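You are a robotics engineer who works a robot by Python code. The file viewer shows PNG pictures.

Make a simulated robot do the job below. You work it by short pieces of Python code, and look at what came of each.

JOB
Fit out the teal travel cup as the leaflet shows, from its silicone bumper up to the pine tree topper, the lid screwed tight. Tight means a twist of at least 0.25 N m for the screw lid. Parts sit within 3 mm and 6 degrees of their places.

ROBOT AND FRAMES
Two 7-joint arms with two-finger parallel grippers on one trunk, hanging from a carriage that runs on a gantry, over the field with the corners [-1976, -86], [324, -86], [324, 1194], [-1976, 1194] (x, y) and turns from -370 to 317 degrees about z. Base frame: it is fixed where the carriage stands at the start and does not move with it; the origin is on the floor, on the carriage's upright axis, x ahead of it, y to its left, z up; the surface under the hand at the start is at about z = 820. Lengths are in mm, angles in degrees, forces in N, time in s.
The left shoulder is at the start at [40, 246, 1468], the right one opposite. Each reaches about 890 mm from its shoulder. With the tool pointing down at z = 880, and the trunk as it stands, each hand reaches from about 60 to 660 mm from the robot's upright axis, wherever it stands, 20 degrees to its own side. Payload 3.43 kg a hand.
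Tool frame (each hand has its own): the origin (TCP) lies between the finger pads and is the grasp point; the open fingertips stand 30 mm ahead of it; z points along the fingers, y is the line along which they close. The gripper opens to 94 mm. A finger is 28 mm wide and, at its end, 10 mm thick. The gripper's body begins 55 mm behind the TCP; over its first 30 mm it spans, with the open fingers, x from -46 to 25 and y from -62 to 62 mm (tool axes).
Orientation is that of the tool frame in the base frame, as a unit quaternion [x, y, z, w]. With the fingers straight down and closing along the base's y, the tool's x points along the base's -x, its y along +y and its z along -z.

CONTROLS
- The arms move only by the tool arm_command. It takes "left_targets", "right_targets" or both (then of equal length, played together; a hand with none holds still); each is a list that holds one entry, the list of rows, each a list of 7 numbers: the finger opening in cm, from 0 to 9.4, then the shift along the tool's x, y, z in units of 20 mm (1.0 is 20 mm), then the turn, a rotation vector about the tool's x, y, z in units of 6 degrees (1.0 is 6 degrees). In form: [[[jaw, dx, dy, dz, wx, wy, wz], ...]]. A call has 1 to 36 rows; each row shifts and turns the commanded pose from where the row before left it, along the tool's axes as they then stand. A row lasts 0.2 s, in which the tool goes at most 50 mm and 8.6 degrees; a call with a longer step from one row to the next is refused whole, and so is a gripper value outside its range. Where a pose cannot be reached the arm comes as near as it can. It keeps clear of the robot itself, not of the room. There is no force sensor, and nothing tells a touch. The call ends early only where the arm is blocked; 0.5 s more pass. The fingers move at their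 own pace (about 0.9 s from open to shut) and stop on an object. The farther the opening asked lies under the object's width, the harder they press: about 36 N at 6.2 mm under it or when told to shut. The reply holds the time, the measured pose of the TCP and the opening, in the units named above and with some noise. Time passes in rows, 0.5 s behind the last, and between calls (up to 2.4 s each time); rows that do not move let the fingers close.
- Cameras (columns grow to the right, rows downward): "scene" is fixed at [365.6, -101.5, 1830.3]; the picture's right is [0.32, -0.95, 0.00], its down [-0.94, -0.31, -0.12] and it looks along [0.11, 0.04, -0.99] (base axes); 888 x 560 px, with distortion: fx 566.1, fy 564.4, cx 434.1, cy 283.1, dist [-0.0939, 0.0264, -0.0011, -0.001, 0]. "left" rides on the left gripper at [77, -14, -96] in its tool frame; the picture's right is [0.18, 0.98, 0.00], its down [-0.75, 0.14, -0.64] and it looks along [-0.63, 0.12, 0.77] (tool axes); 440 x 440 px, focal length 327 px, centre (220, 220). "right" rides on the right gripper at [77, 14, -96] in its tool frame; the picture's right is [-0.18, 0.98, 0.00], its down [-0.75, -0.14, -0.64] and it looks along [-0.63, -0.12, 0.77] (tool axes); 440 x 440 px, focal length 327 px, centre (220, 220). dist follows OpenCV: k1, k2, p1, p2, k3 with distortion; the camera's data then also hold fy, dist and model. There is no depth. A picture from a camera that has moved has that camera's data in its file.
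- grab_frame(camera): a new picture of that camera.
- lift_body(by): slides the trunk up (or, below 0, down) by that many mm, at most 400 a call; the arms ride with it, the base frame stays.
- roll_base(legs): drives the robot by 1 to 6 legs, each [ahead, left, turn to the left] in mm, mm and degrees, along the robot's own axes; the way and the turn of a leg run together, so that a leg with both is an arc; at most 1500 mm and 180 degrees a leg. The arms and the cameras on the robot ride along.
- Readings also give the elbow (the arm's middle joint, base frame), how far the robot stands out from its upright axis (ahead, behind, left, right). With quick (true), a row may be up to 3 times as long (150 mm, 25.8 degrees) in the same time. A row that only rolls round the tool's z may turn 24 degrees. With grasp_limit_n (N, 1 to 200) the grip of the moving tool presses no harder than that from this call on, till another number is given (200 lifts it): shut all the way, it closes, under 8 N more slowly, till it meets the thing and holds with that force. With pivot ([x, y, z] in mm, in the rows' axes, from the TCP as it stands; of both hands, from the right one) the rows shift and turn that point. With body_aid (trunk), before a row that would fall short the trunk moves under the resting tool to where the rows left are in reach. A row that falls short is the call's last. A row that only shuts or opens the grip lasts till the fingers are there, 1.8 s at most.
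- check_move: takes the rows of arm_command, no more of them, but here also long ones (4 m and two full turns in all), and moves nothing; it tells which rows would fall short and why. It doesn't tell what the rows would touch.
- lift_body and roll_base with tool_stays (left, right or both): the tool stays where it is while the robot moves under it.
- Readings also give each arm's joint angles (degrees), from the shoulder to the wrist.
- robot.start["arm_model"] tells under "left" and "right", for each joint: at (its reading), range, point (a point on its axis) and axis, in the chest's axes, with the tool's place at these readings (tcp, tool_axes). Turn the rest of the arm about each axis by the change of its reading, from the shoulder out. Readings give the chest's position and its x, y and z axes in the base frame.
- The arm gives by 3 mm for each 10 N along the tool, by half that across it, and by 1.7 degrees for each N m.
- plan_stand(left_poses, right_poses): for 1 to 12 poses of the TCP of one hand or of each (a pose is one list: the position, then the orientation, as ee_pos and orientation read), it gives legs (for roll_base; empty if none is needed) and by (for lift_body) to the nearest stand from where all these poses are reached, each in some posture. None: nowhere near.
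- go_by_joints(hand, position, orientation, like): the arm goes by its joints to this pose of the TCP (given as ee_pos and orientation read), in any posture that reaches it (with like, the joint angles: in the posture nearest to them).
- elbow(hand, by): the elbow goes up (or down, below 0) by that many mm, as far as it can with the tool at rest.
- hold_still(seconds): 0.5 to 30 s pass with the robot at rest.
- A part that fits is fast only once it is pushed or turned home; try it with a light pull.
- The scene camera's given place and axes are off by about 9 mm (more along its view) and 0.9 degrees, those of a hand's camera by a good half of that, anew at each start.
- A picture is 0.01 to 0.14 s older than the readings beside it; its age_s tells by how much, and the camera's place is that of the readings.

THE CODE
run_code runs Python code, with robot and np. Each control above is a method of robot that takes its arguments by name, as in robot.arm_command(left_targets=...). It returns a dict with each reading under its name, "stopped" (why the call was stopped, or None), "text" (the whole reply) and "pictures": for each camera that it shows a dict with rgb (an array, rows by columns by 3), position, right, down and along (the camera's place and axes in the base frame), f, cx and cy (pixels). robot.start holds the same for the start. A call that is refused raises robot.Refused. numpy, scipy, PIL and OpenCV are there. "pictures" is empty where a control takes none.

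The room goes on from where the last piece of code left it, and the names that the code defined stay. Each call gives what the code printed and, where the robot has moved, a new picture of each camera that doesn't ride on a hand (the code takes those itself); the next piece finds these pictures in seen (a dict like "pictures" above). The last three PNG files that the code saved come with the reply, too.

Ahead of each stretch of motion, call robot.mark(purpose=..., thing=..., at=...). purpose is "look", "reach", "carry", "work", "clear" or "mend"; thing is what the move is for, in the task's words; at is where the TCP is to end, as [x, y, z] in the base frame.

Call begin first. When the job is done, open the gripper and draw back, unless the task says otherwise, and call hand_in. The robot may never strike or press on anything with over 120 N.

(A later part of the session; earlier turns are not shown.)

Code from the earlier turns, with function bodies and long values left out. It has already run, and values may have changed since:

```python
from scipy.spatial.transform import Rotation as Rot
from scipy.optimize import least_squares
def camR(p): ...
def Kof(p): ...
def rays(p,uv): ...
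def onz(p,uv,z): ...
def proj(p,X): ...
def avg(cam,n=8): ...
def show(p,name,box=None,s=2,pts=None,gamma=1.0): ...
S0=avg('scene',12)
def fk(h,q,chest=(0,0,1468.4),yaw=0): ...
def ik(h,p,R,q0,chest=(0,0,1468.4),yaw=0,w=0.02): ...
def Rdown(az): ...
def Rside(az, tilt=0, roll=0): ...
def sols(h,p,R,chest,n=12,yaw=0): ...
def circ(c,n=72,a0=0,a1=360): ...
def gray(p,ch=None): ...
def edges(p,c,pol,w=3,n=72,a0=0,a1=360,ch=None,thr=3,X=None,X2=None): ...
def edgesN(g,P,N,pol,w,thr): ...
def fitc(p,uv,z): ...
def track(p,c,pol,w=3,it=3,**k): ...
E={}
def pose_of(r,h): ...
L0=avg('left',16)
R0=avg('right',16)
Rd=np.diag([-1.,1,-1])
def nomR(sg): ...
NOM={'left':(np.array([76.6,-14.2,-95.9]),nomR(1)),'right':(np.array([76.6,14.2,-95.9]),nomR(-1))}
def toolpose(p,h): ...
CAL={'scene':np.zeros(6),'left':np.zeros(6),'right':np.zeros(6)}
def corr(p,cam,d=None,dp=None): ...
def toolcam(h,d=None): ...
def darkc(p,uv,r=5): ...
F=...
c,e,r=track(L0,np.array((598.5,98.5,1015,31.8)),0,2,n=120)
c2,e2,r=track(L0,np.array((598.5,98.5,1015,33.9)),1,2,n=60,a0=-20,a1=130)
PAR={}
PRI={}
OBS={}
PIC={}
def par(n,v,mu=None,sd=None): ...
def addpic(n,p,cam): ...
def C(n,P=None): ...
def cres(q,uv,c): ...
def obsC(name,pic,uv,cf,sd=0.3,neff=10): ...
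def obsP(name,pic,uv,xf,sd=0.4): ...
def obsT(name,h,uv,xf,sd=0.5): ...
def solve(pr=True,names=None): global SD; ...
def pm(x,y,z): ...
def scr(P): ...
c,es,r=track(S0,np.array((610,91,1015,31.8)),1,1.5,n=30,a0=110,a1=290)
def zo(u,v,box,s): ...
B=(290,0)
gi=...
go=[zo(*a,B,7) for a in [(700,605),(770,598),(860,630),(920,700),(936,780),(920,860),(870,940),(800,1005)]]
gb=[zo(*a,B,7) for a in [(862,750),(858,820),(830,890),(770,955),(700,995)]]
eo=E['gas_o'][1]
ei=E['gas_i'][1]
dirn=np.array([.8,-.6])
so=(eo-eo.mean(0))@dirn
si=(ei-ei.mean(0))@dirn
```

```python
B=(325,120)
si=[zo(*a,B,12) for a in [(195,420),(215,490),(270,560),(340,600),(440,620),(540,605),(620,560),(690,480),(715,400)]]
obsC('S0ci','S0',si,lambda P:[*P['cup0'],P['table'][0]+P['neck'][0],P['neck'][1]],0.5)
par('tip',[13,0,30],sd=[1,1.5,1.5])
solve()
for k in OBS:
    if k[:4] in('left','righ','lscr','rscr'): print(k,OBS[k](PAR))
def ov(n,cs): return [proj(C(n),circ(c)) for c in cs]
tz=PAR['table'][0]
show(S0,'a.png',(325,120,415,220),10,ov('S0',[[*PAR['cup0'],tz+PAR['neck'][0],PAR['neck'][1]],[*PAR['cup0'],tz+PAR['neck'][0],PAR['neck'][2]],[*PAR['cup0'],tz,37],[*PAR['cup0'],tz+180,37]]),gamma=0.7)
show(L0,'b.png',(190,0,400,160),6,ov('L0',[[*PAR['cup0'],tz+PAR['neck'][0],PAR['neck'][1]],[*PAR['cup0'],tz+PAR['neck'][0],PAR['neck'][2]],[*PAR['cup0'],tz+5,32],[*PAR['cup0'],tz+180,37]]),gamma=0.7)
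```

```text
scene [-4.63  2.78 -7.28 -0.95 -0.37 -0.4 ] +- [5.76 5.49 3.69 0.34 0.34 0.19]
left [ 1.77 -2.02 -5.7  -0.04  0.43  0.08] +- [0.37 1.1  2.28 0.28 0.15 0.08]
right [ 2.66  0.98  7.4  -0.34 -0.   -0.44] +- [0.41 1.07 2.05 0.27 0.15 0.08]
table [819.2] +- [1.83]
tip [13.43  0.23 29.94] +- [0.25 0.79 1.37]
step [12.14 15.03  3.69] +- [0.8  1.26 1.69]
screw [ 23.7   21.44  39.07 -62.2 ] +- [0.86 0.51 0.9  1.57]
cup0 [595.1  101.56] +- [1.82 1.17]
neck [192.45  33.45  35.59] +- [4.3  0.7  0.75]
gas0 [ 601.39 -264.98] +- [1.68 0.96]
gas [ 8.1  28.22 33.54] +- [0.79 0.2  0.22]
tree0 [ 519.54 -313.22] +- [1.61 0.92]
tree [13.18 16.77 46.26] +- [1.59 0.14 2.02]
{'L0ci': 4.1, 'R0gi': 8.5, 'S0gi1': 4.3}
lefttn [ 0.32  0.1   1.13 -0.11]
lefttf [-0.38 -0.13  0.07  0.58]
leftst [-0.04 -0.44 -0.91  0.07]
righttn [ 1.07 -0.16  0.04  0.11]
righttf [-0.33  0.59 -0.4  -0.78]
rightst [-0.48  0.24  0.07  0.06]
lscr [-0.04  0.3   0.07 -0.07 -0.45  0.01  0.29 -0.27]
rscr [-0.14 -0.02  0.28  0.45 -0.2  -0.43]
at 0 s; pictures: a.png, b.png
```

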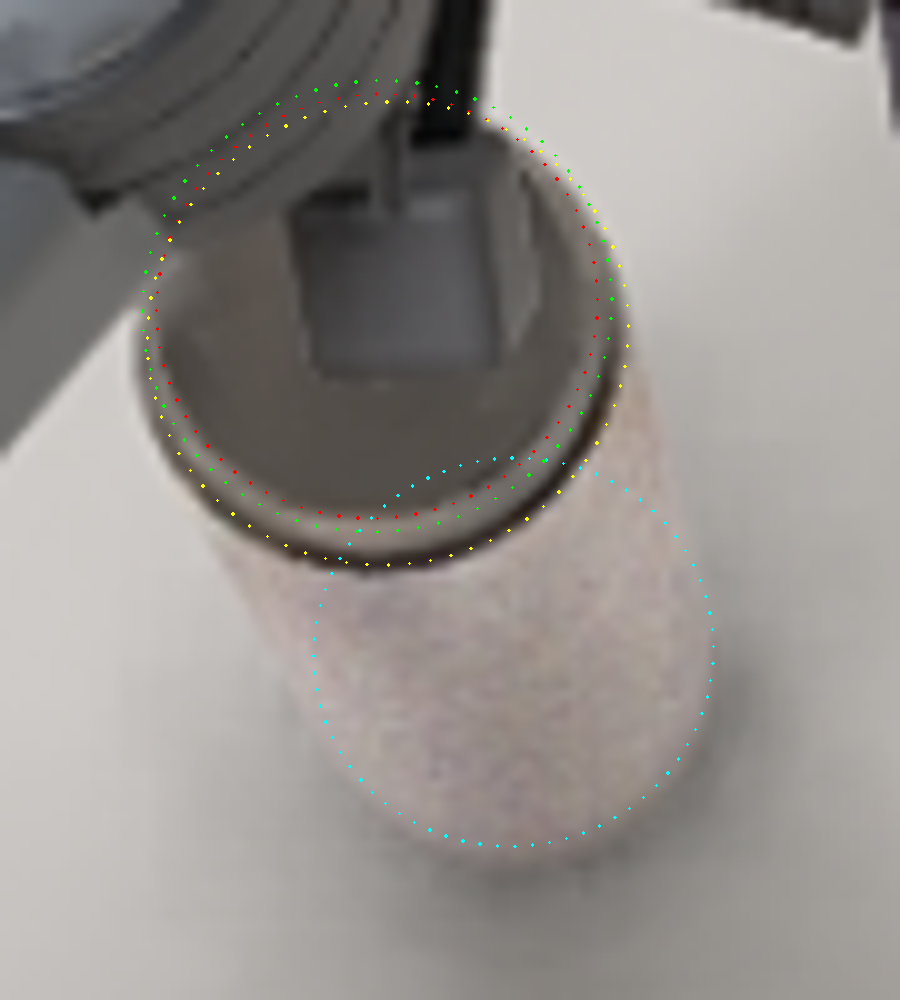

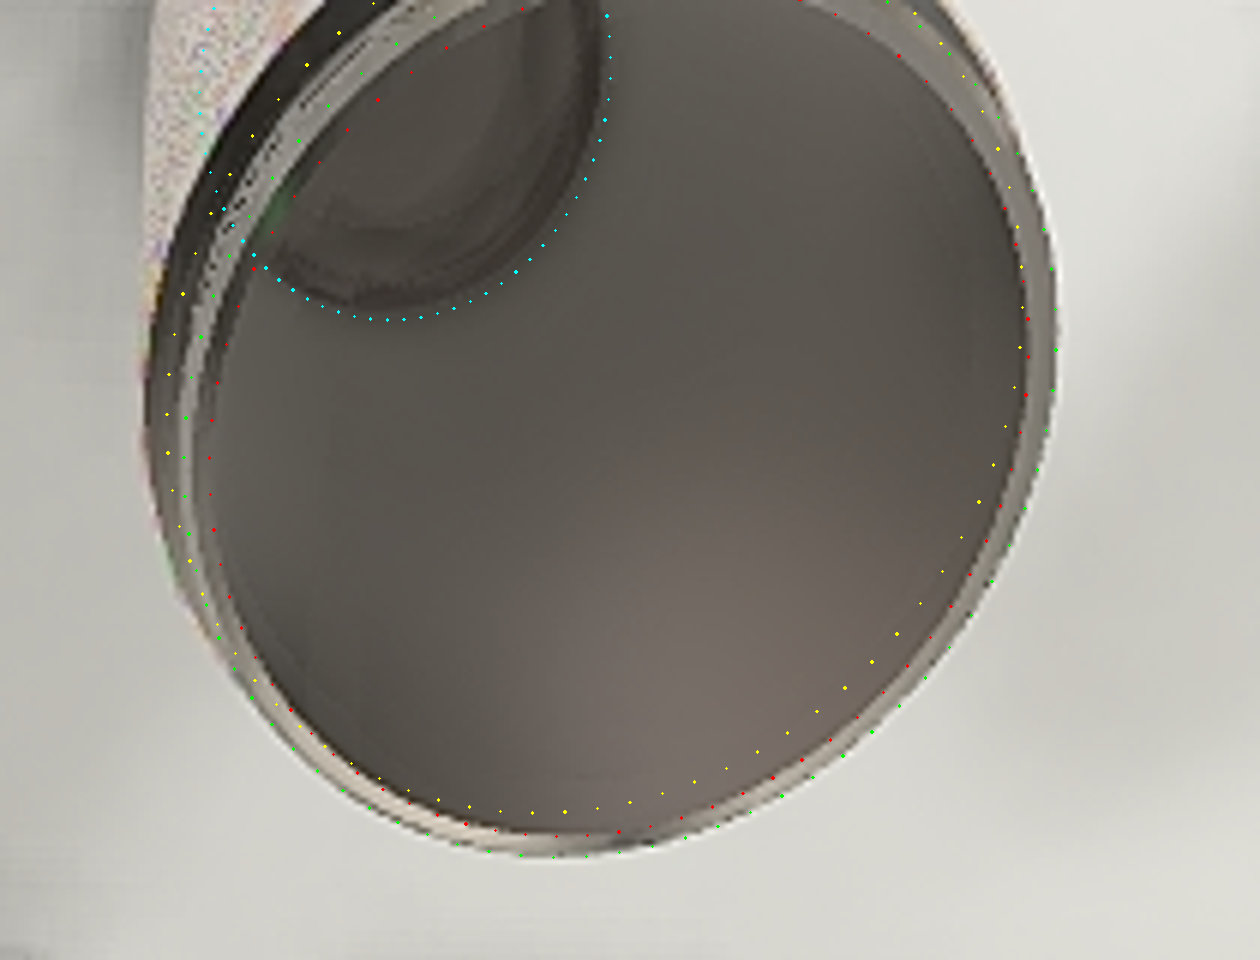

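```python
from scipy.interpolate import CubicSpline, PchipInterpolator
from scipy.spatial.transform import RotationSpline, Slerp
CMD={'left':[np.array([634.7,69.5,1083.7]),Rd.copy(),9.4],'right':[np.array([512.8,-412.9,1039.2]),Rd.copy(),9.4]}
LAST=dict(robot.start)
def plan(h,wps,v=40,w=7.5,n=None,blend=0.35,start=None):
    """wps: list of (p,R,jaw); None keeps. Smooth path, eased at both ends."""
    p,R,j=start or CMD[h]; Ps=[p];Rs=[R];Js=[j]
    for a in wps:
        a=list(a)+[None]*(3-len(a))
        Ps.append(Ps[-1] if a[0] is None else np.array(a[0],float)); Rs.append(Rs[-1] if a[1] is None else a[1]); Js.append(Js[-1] if a[2] is None else a[2])
    Q=Rot.from_matrix(np.array(Rs)); Ps=np.array(Ps)
    d=np.maximum(np.maximum(np.linalg.norm(np.diff(Ps,axis=0),axis=1)/v,np.degrees((Q[:-1].inv()*Q[1:]).magnitude())/w),1e-3)
    t=np.r_[0,np.cumsum(d)]; T=t[-1]
    M=800; tt=np.linspace(0,T,M); PP=np.array([np.interp(tt,t,Ps[:,i]) for i in range(3)]).T
    QQ=Slerp(t,Q)(np.clip(tt,0,T)).as_quat()
    for i in range(1,M):
        if QQ[i]@QQ[i-1]<0: QQ[i]*=-1
    if len(d)>1:
        k=int(max(1,min(M//3,blend*min(d.min(),3)/T*M)))
        def sm(A):
            B=np.vstack([2*A[0]-A[k:0:-1],A,2*A[-1]-A[-2:-k-2:-1]]); ker=np.ones(2*k+1)/(2*k+1)
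            return np.array([np.convolve(B[:,i],ker,'valid') for i in range(A.shape[1])]).T
        PP=sm(PP); QQ=sm(QQ)
    N=n or int(np.ceil(T+1.5)); u=np.arange(N)+.5; vel=np.minimum(1,np.minimum(u,N-u)/1.5); s=np.cumsum(vel)/vel.sum()*T
    out=[]
    for x in s:
        pp=np.array([np.interp(x,tt,PP[:,i]) for i in range(3)]); qq=np.array([np.interp(x,tt,QQ[:,i]) for i in range(4)])
        out.append((pp,Rot.from_quat(qq).as_matrix(),Js[min(len(d),int(np.searchsorted(t,x-1e-6)))] if x>1e-6 else Js[1]))
    return out
def rows(h,poses):
    p,R,j=CMD[h]; out=[]
    for pp,RR,jj in poses:
        out.append([float(jj)]+(R.T@(pp-p)/20).tolist()+(np.degrees(Rot.from_matrix(R.T@RR).as_rotvec())/6).tolist()); p,R=pp,RR
    return out
def report(r,hs=('left','right')):
    LAST.update(r)
    for h in hs:
        p,R=pose_of(r,h)
        print(h,'p',p,'err',p-CMD[h][0],'rot err',np.degrees(Rot.from_matrix(R@CMD[h][1].T).as_rotvec()),'w',r[h+'_gripper_width'],'q',r[h+'_joint angles'],'elb',r[h+'_elbow'])
    print('t',r['time_s'],'stopped',r['stopped'],'chest',r['chest position'])
def go(left=None,right=None,check=False,**kw):
    D={h:list(x) for h,x in (('left',left),('right',right)) if x}
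    n=max(len(x) for x in D.values())
    for h in D: D[h]+=[D[h][-1]]*(n-len(D[h]))
    if check:
        r=robot.check_move(**{h+'_targets':[rows(h,D[h])] for h in D}); print(n,r['text']); return r
    for i in range(0,n,36):
        r=robot.arm_command(**{h+'_targets':[rows(h,D[h][i:i+36])] for h in D},**kw)
        for h in D: CMD[h]=list(D[h][i:i+36][-1])
        if r['stopped']: print(r['text']); break
    report(r,list(D)); return r
def jaw(h,j,n=1): return [(CMD[h][0],CMD[h][1],j)]*n
pl=plan('left',[((598,99,1072),),((595.1,101.5,1035),)],v=25)
go(left=pl,check=True)
robot.mark(purpose='reach',thing='travel cup',at=[595,101.5,975])
r=go(left=pl); print(r['text'])
L1=avg('left',6); S1=avg('scene',6); addpic('L1',L1,'left')
print(toolpose(L1,'left')[0])
tz=PAR['table'][0]
show(L1,'a.png',None,3,ov('L1',[[*PAR['cup0'],tz+PAR['neck'][0],PAR['neck'][1]],[*PAR['cup0'],tz+PAR['neck'][0],PAR['neck'][2]]]),gamma=0.8)
```

```text
5 every row is in reach
left p [ 594.4  100.9 1036.2] err [-0.7 -0.6  1.2] rot err [0. 0. 0.] w 93.6 q [32.4, -8.0, -12.4, 65.5, 0.4, -98.7, 14.4] elb [243.4, 196.2, 1201.9]
t 1.5 stopped None chest [0.8, 0.1, 1468.4]
time_s: 1.5
left_ee_pos: [594.4, 100.9, 1036.2]
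left_orientation: [0.0, 1.0, 0.0, 0.0]
left_gripper_width: 93.6
left_joint angles: [32.4, -8.0, -12.4, 65.5, 0.4, -98.7, 14.4]
left_elbow: [243.4, 196.2, 1201.9]
right_ee_pos: [512.6, -412.5, 1038.7]
right_orientation: [0.0, 1.0, 0.0, 0.0]
right_gripper_width: 94.0
right_joint angles: [20.8, 15.1, 0.0, 81.3, 48.7, -108.9, -52.6]
right_elbow: [182.8, -334.0, 1169.3]
left joints allow a turn about the tool's z of: [270.0, -230.0]
trunk travel left (down, up): [-781.0, 0.0]
robot x, y, heading: [-1.5, -0.9, -0.1]
stands out: [642.0, 94.0, 311.0, 475.0]
chest position: [0.8, 0.1, 1468.4]
chest axes: [[1.0, 0.0, 0.0], [0.0, 1.0, 0.0], [0.0, 0.0, 1.0]]
[ 594.8   100.26 1035.32]
at 2 s; pictures: scene, a.png
```

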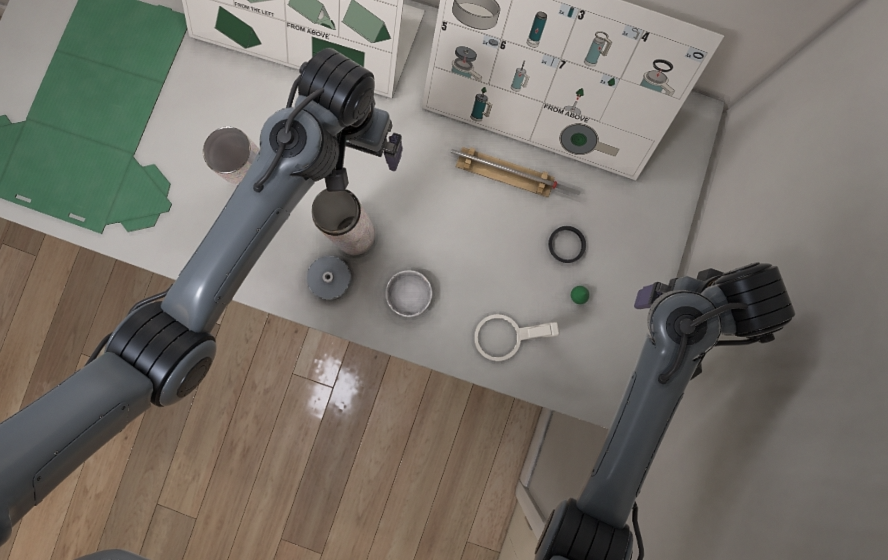

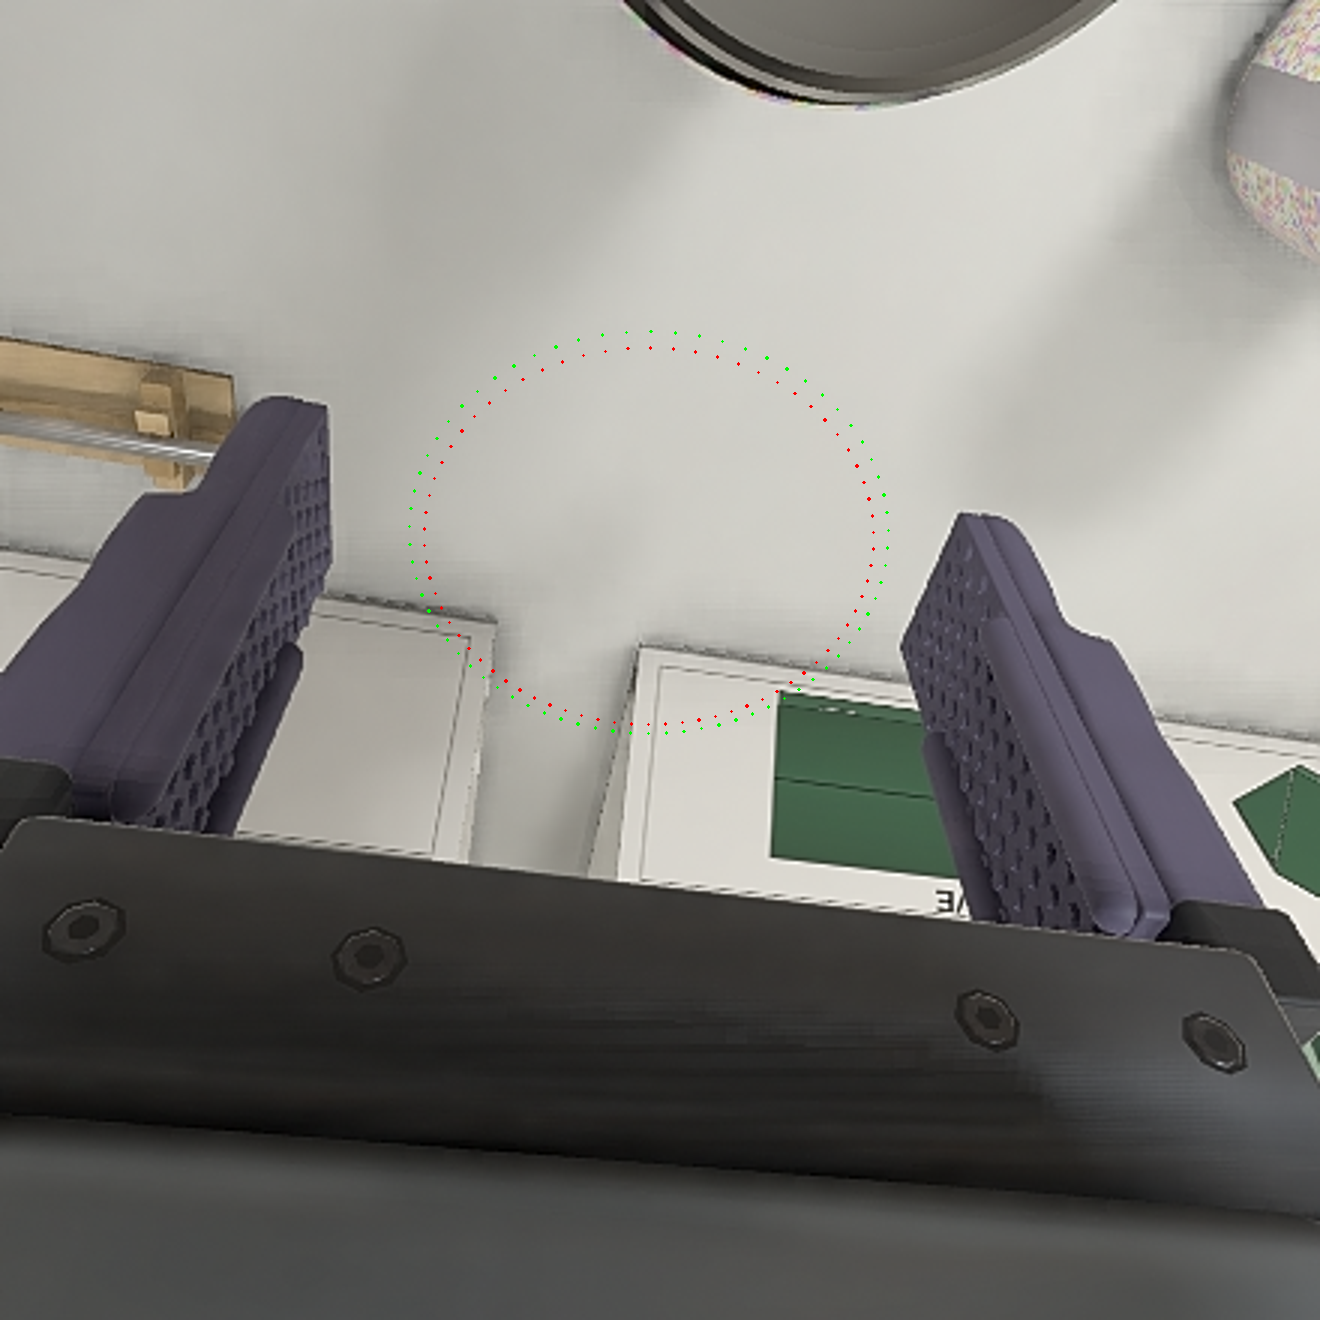

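```python
S2=avg('scene',8); L2=avg('left',4)
print(np.abs(S2['rgb']-S1['rgb']).max(), np.abs(L2['rgb']-L1['rgb']).max())
addpic('S1',S2,'scene')
show(S2,'a.png',(280,160,450,330),8,gamma=0.7)
d=dict(S2); d['rgb']=np.clip(np.abs(S2['rgb']-S0['rgb'])*4,0,255); show(d,'b.png',None,1.6)
show(L2,'c.png',(180,0,440,110),6,gamma=0.7)
```

```text
2.125 4.5
at 2 s; pictures: a.png, b.png, c.png
```

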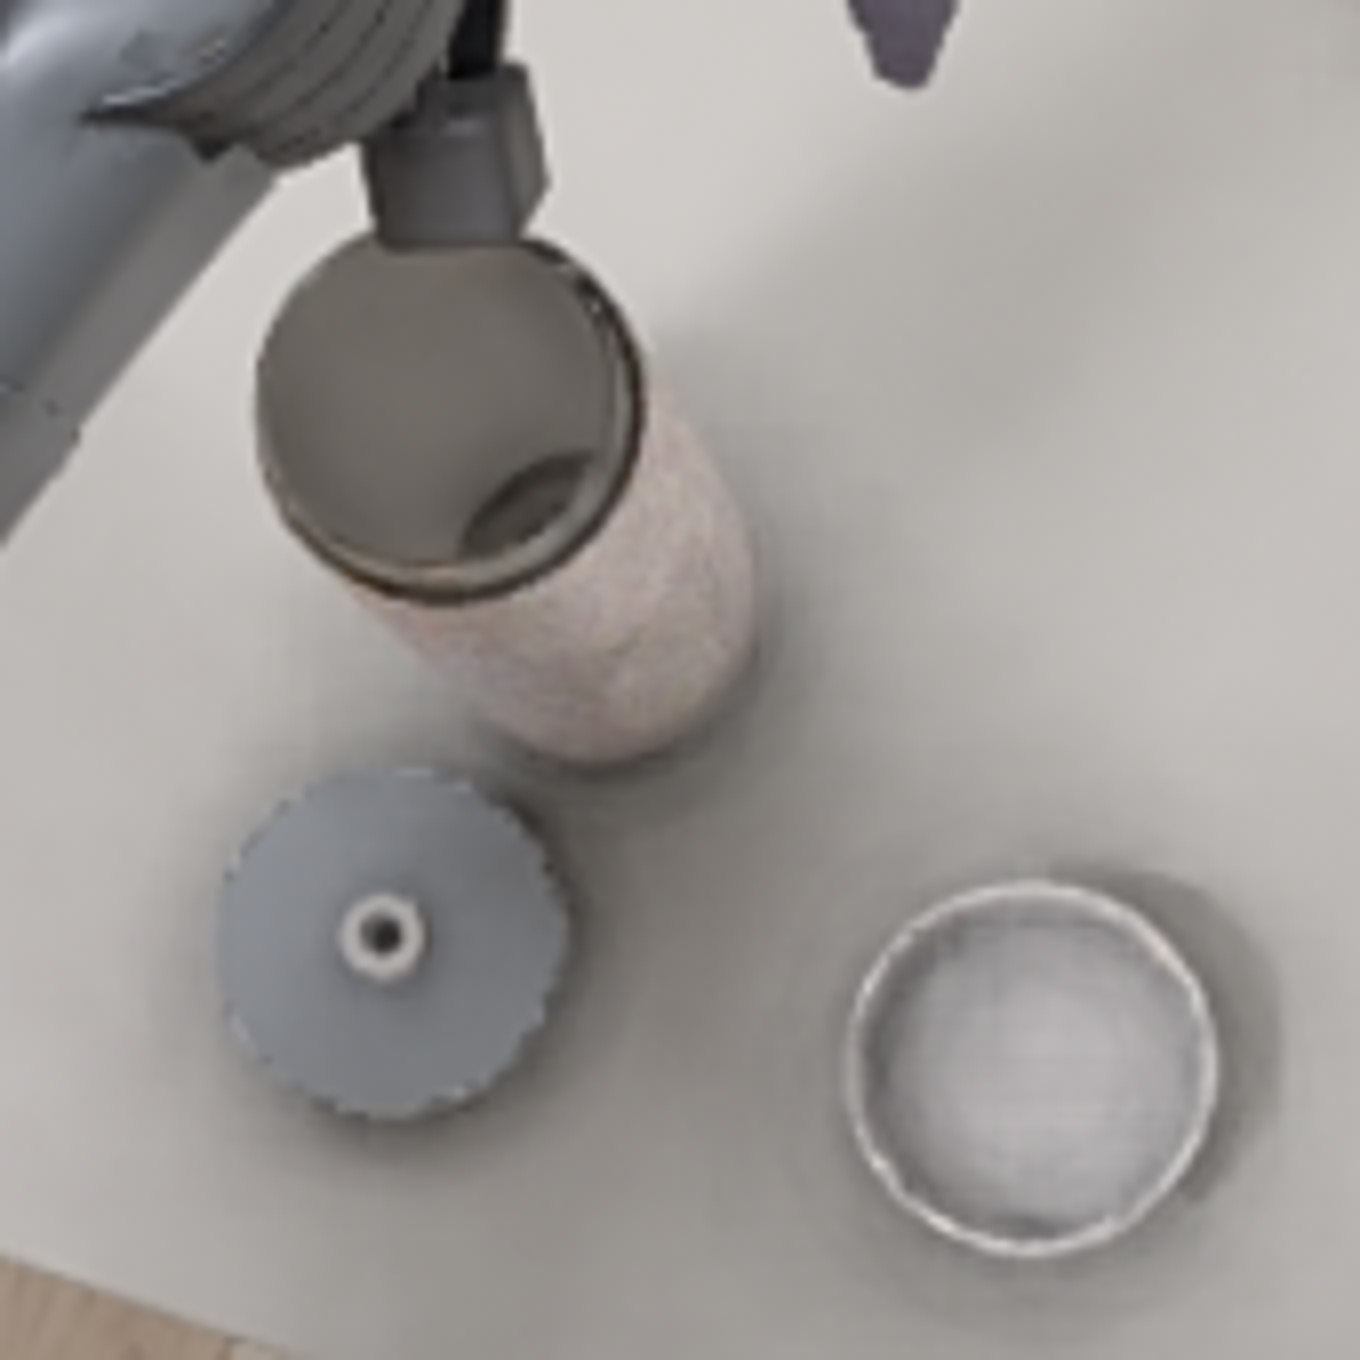

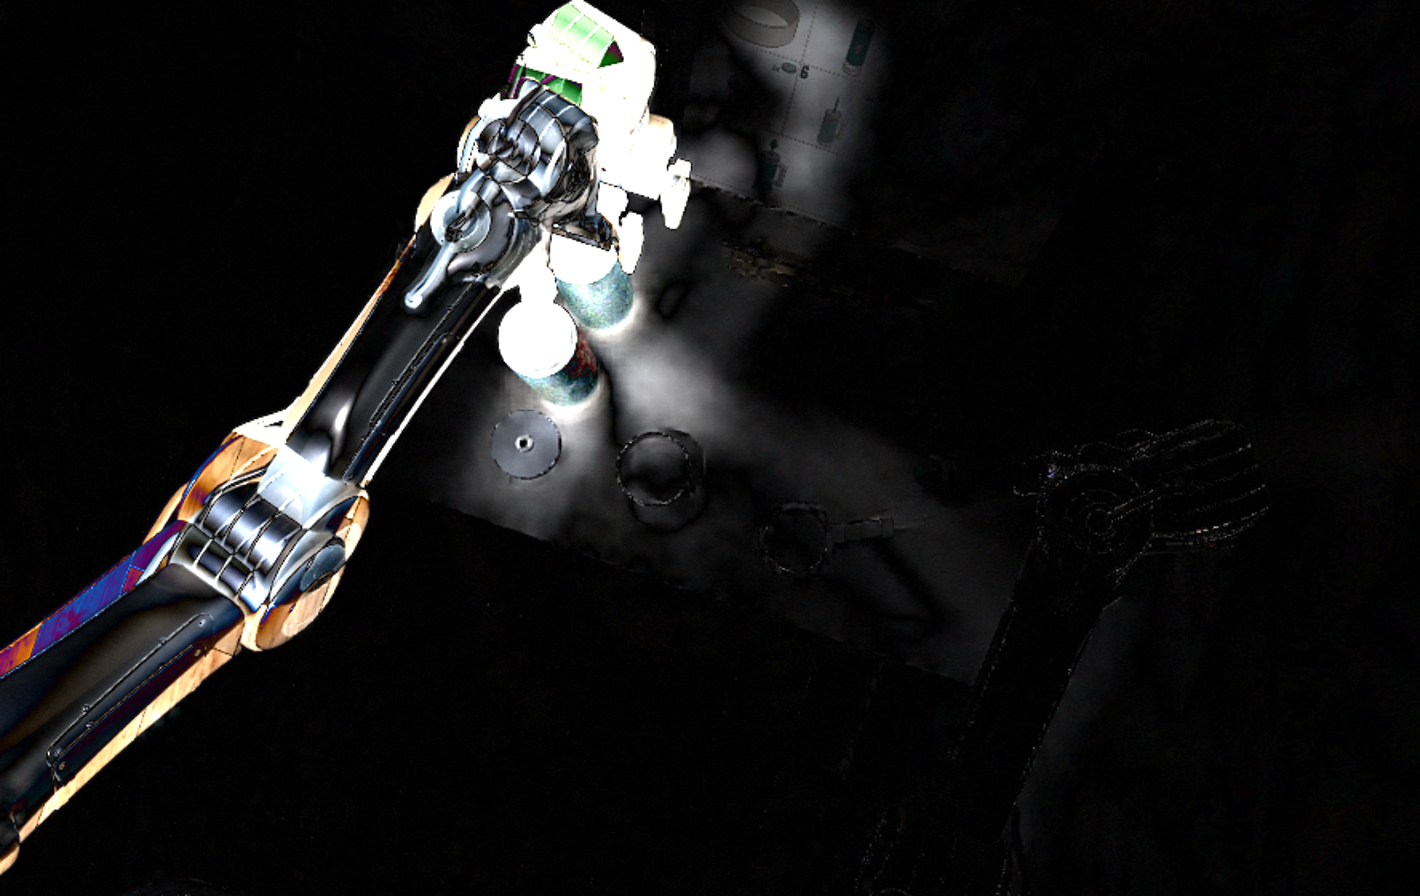

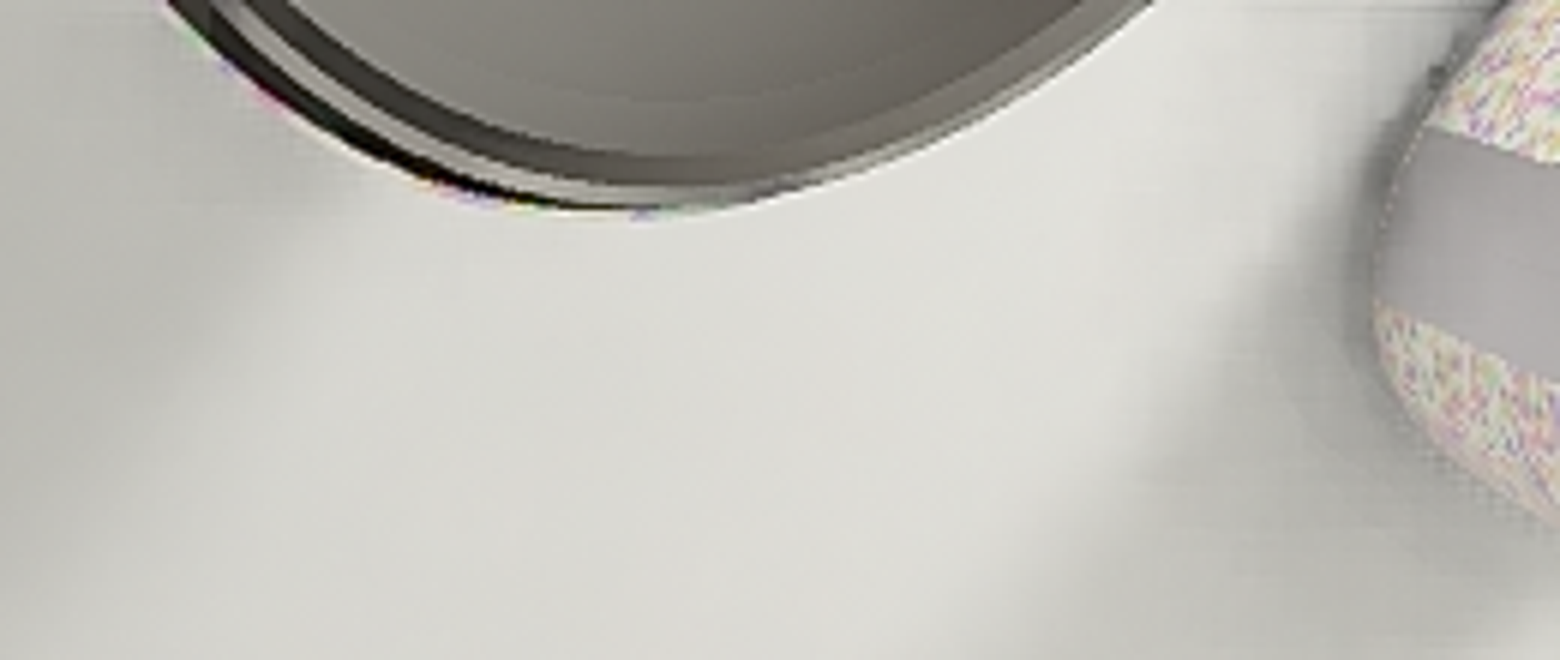

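```python
B=(280,160)
si=[zo(*a,B,8) for a in [(300,500),(340,540),(400,562),(470,562),(540,532),(590,480),(615,410),(610,350)]]
so=[zo(*a,B,8) for a in [(256,400),(268,335),(305,275),(360,237)]]
print(fitc(C('S1'),np.array(si),1012))
B=(180,0)
li=[zo(*a,B,6) for a in [(295,5),(400,82),(520,135),(660,157),(800,140),(940,92),(1080,3)]]
lo=[zo(*a,B,6) for a in [(215,5),(320,95),(440,160),(560,195),(690,203),(850,172),(1000,110),(1150,5)]]
lm=[zo(*a,B,6) for a in [(245,5),(350,90),(470,148),(600,182),(700,186),(850,160),(1000,95),(1125,5)]]
for x in (li,lm,lo): print(fitc(C('L1'),np.array(x),1012))
show(L2,'a.png',(190,0,300,45),14,gamma=0.7)
show(L0,'b.png',(205,0,285,100),13,gamma=0.7)
```

```text
(array([ 496.25,  110.05, 1012.  ,   32.9 ]), np.float64(0.10418676335597965))
(array([ 494.82,  107.94, 1012.  ,   33.67]), np.float64(0.03226947766809474))
(array([ 494.04,  107.84, 1012.  ,   35.88]), np.float64(0.08281934076848785))
(array([ 493.64,  107.5 , 1012.  ,   37.14]), np.float64(0.01749098806310556))
at 2 s; pictures: a.png, b.png
```

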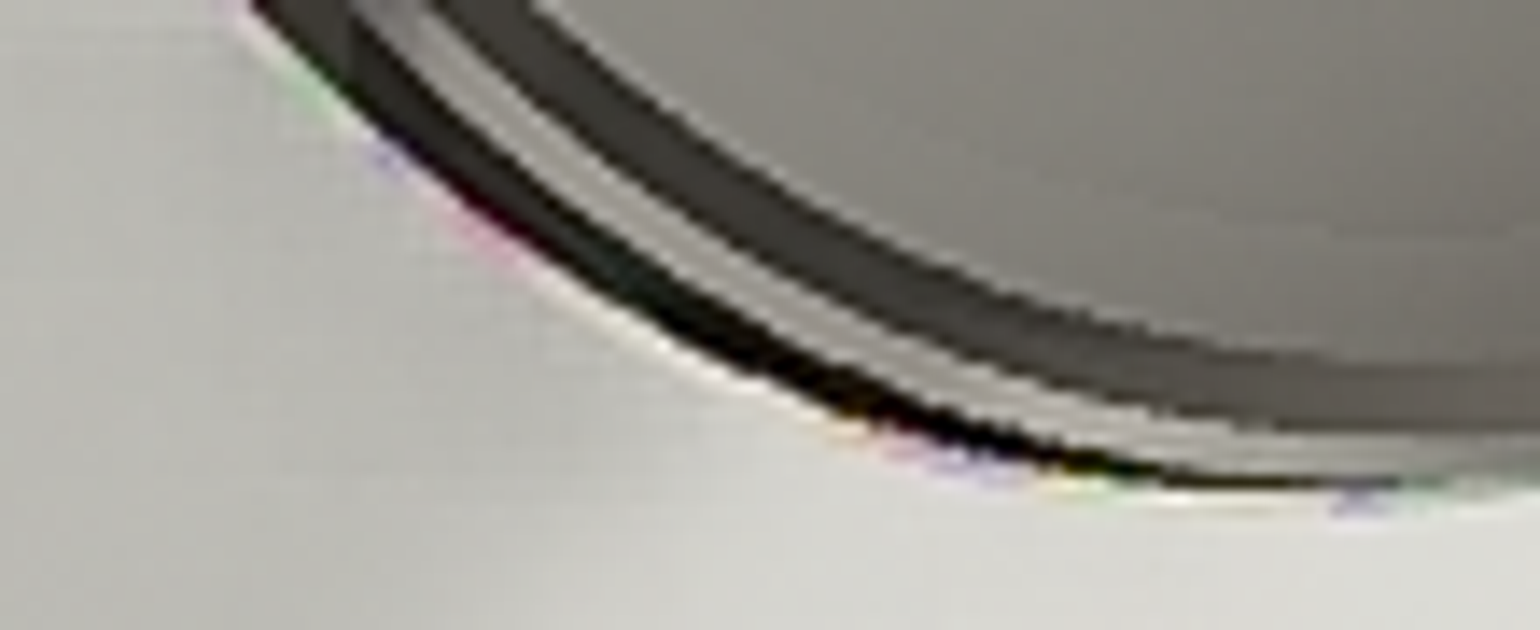

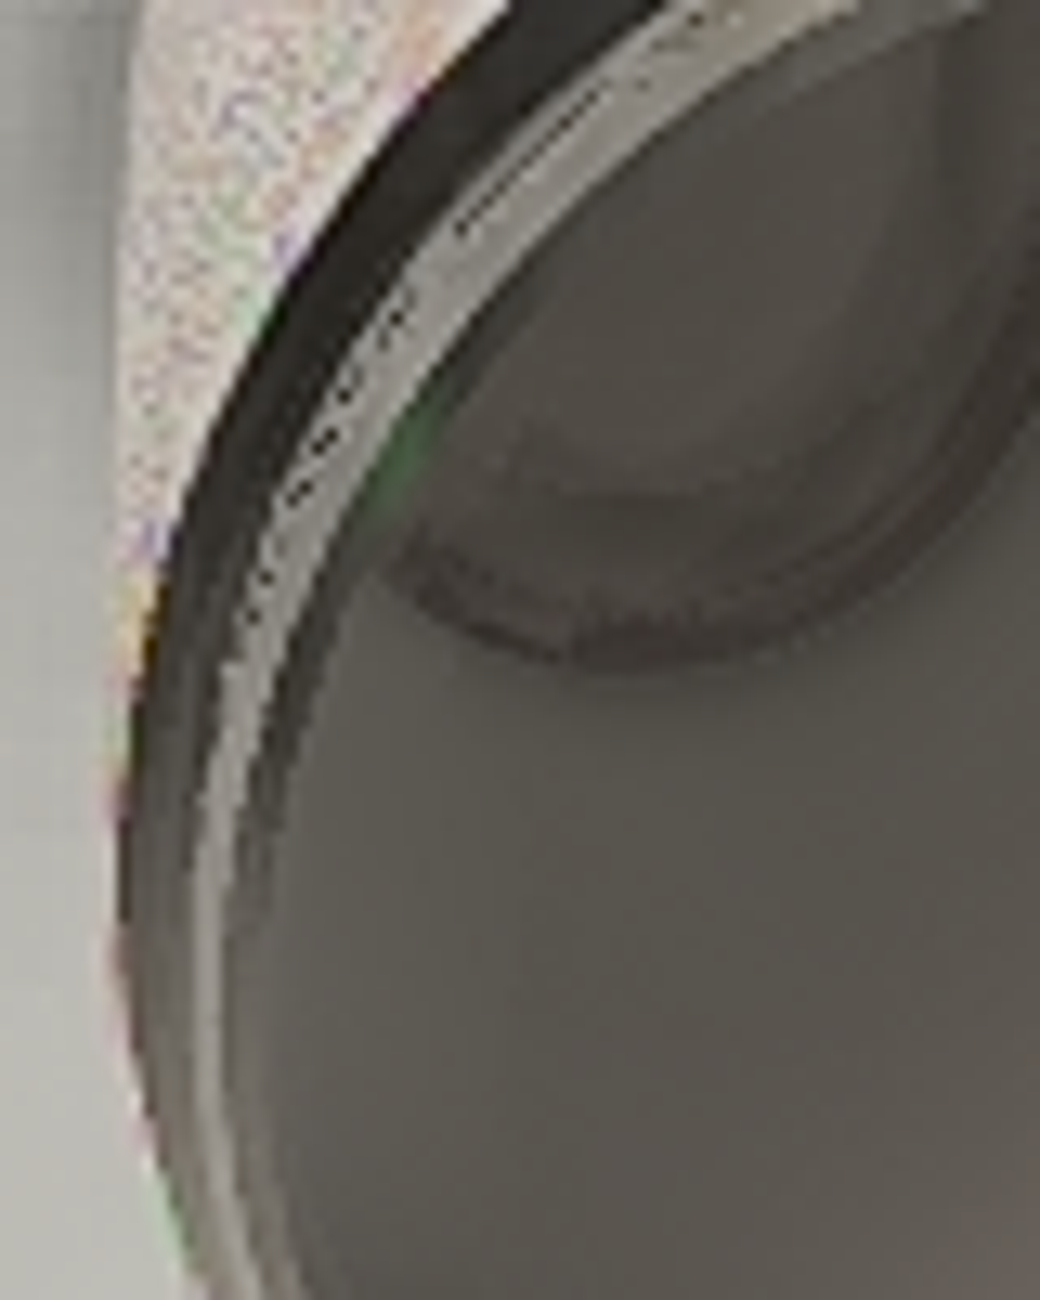

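```python
pl=plan('left',[((560,109.3,1034),),((496,109.3,1022),)],v=25)
robot.mark(purpose='reach',thing='travel cup',at=[495.5,109,975])
r=go(left=pl)
L2=avg('left',6); S2=avg('scene',6); addpic('L2',L2,'left')
print(toolpose(L2,'left')[0])
par('cup1',[495.5,109])
show(L2,'a.png',(80,60,360,310),5,ov('L2',[[*PAR['cup1'],tz+PAR['neck'][0],PAR['neck'][1]],[*PAR['cup1'],tz+PAR['neck'][0],PAR['neck'][2]]]),gamma=0.8)
show(L2,'b.png',None,2)
```

```text
left p [ 495.6  109.1 1022.5] err [-0.4 -0.2  0.5] rot err [ 0.   -0.11  0.  ] w 93.6 q [14.6, -4.2, -16.4, 90.0, 0.8, -105.1, 16.2] elb [154.7, 211.9, 1149.8]
t 3.1 stopped None chest [0.8, 0.1, 1468.4]
[ 496.94  110.1  1022.99]
at 3 s; pictures: scene, a.png, b.png
```

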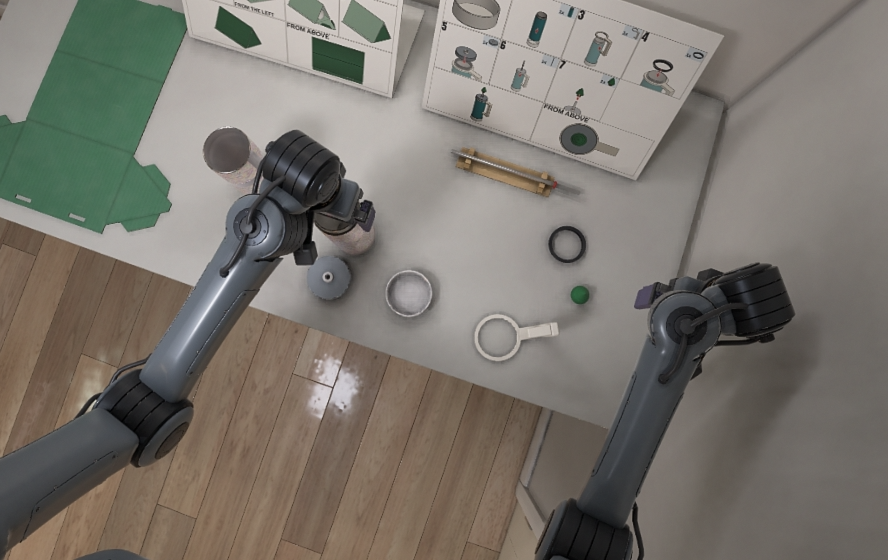

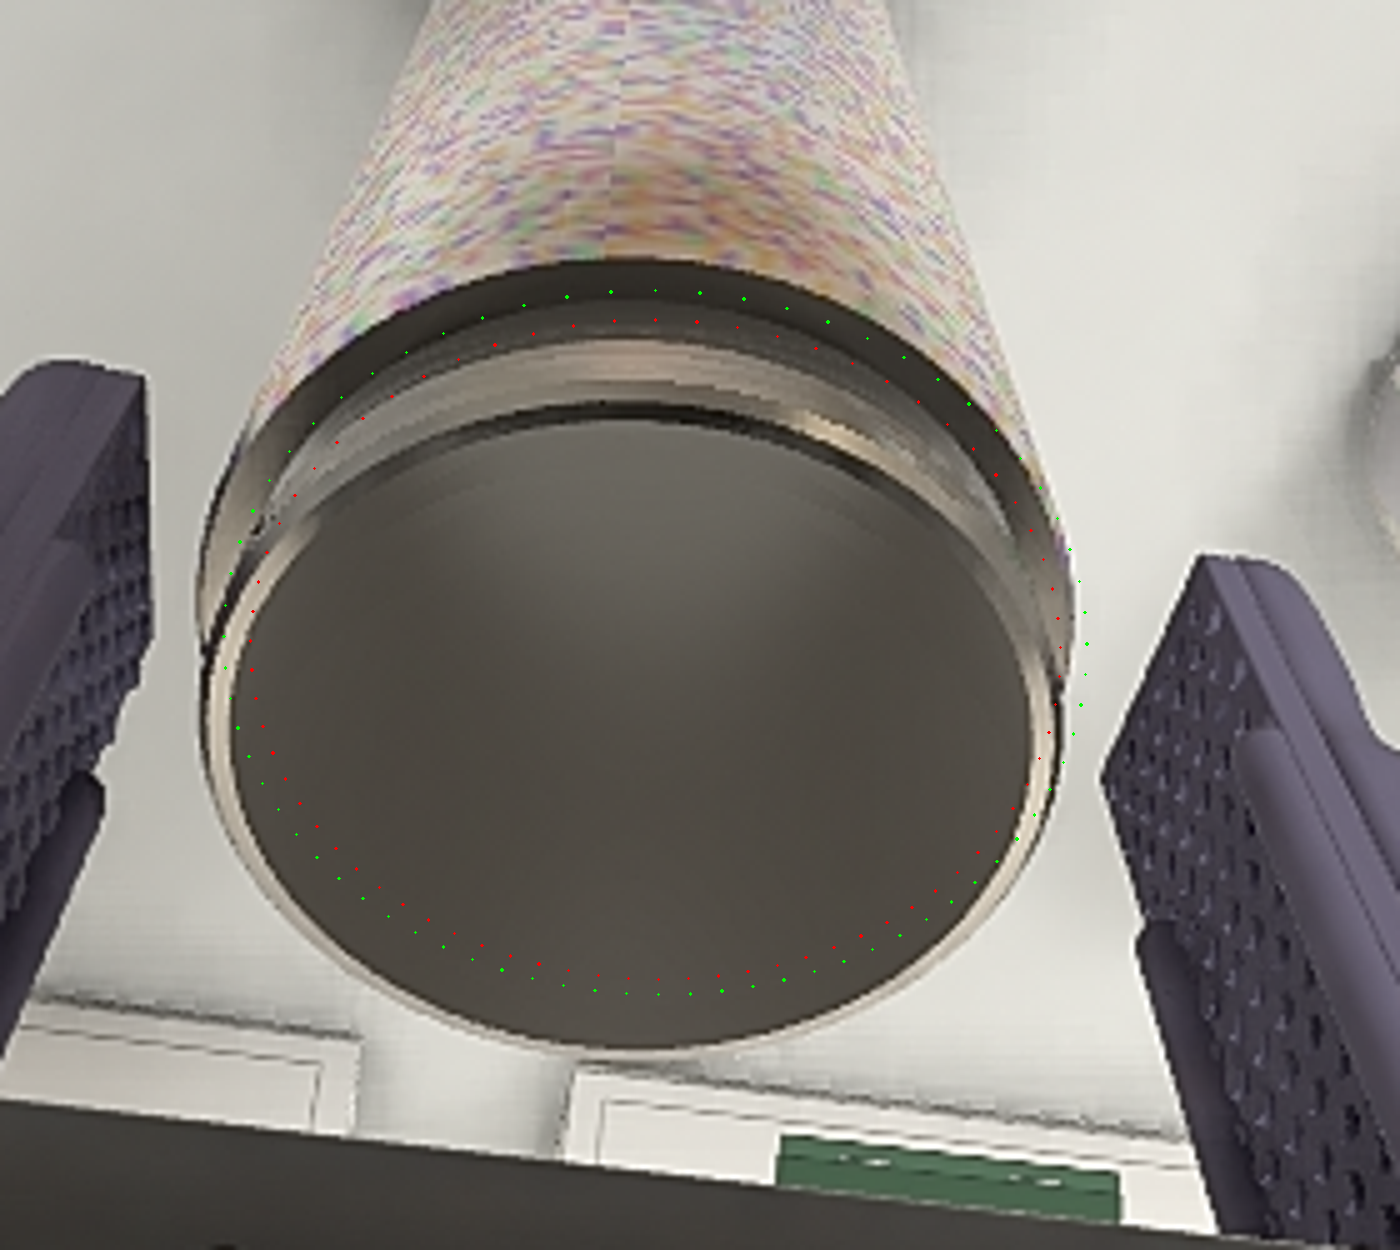

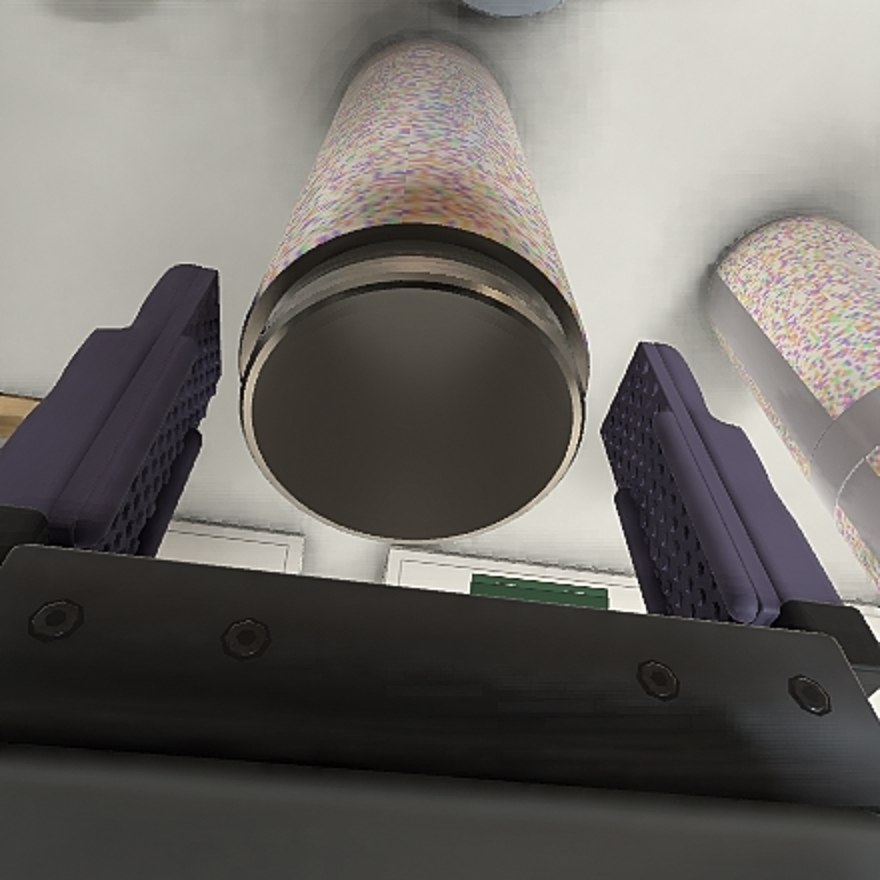

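```python
def fuse(p,h,others):
    t,R=toolpose(p,h); m=np.mean([t]+[np.array(o,float) for o in others],0)
    q=dict(p); q['position']=np.array(p['position'])+m-t; q['tcp']=m; q['Rt']=R; return q
def snap(h,name,n=6,loaded=False):
    p=avg(h,n); p=fuse(p,h,[LAST[h+'_ee_pos']]+([] if loaded else [CMD[h][0]])); addpic(name,p,h); return p
PIC['L1']=(fuse(PIC['L1'][0],'left',[(595.1,101.5,1035),(594.4,100.9,1036.2)]),'left')
PIC['L2']=(fuse(PIC['L2'][0],'left',[(496,109.3,1022),(495.6,109.1,1022.5)]),'left')
B=(80,60)
ri=np.array([zo(*a,B,5) for a in [(232,710),(260,600),(400,470),(620,420),(850,470),(1000,620),(1032,740),(980,880),(820,1015),(630,1048),(430,1000),(280,860)]])
c,r=fitc(C('L2'),ri,1019); print(c,r)
c,e_i,r=track(C('L2'),c,1,1.5,n=60,a0=-115,a1=115); print(c,r)
c2,e_o,r=track(C('L2'),c+[0,0,0,2.2],1,1.5,n=40,a0=-70,a1=70); print(c2,r)
sh=np.array([zo(*a,B,5) for a in [(205,540),(250,440),(400,312),(630,258),(850,315),(1000,440),(1070,570)]])
c3,r=fitc(C('L2'),sh,1002); c3,e_s,r=track(C('L2'),c3,1,1.5,n=50,a0=115,a1=245); print(c3,r)
top=lambda P:P['table'][0]+P['neck'][0]
par('sh',[182,37,37],sd=[10,2,2])
obsC('L2ci','L2',e_i,lambda P:[*P['cup1'],top(P),P['neck'][1]])
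obsC('L2co','L2',e_o,lambda P:[*P['cup1'],top(P),P['neck'][2]],0.5)
obsC('L2sh','L2',e_s,lambda P:[*P['cup1'],P['table'][0]+P['sh'][0],P['sh'][1]])
obsC('L1ci','L1',li,lambda P:[*P['cup1'],top(P),P['neck'][1]],0.5)
obsC('S1ci','S1',si,lambda P:[*P['cup1'],top(P),P['neck'][1]],0.5)
obsC('L2bot','L2',np.array([(352,84),(375,56),(420,40),(470,52),(500,85)])/2-.5,lambda P:[*P['cup1'],P['table'][0]+1,P['sh'][2]],0.8)
obsC('S1bot','S1',[zo(*a,(280,160),8) for a in [(520,737),(595,762),(680,735),(740,670),(755,590)]],lambda P:[*P['cup1'],P['table'][0]+1,P['sh'][2]],0.5)
obsC('S0bot','S0',[zo(*a,(325,120),10) for a in [(390,805),(450,838),(520,847),(600,825),(670,765),(712,670)]],lambda P:[*P['cup0'],P['table'][0]+1,P['sh'][2]],0.5)
solve()
tz=PAR['table'][0]
show(L2,'a.png',(100,0,320,290),5,ov('L2',[[*PAR['cup1'],top(PAR),PAR['neck'][1]],[*PAR['cup1'],top(PAR),PAR['neck'][2]],[*PAR['cup1'],tz+PAR['sh'][0],PAR['sh'][1]],[*PAR['cup1'],tz+1,PAR['sh'][2]]]),gamma=0.8)
show(L0,'b.png',(150,140,300,220),8); show(PIC['S1'][0],'c.png',(370,70,460,130),12)
```

```text
[ 497.24  106.98 1019.     32.01] 0.1855471602590235
[ 497.64  107.02 1019.     32.17] 0.03696291144806452
[ 496.95  106.9  1019.     34.37] 0.04048848250206305
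[ 499.32  107.32 1002.     38.56] 0.06187093552106404
scene [-7.67 -7.22 -5.56 -1.48 -0.14 -0.35] +- [3.44 3.92 2.88 0.25 0.2  0.12]
left [ 1.94 -3.04 -4.83 -0.32  0.36  0.05] +- [0.31 0.94 2.05 0.19 0.12 0.07]
right [ 2.47  0.03  8.17 -0.6   0.07 -0.42] +- [0.36 0.93 1.85 0.21 0.14 0.07]
table [820.26] +- [1.71]
tip [13.41  0.02 30.28] +- [0.23 0.73 1.37]
step [12.2  14.77  4.23] +- [0.8  1.19 1.68]
screw [ 24.15  21.29  38.81 -61.41] +- [0.77 0.46 0.82 1.42]
cup0 [593.54  99.13] +- [1.39 0.45]
neck [199.58  31.65  33.56] +- [1.53 0.16 0.18]
gas0 [ 601.65 -265.51] +- [1.51 0.78]
gas [ 7.98 28.13 33.45] +- [0.79 0.19 0.21]
tree0 [ 520.08 -313.66] +- [1.43 0.71]
tree [13.08 16.71 45.7 ] +- [1.31 0.13 1.81]
cup1 [496.1  106.94] +- [1.3  0.38]
sh [185.16  37.09  36.71] +- [1.64 0.21 0.53]
{'L0ci': 4.3, 'S0ci': 12.3, 'R0gi': 9.1, 'S0gi1': 4.5, 'L2ci': 3.9, 'L2co': 3.6, 'L2sh': 14.7, 'S1ci': 4.1, 'S1bot': 11.6, 'S0bot': 12.1}
at 3 s; pictures: a.png, b.png, c.png
```

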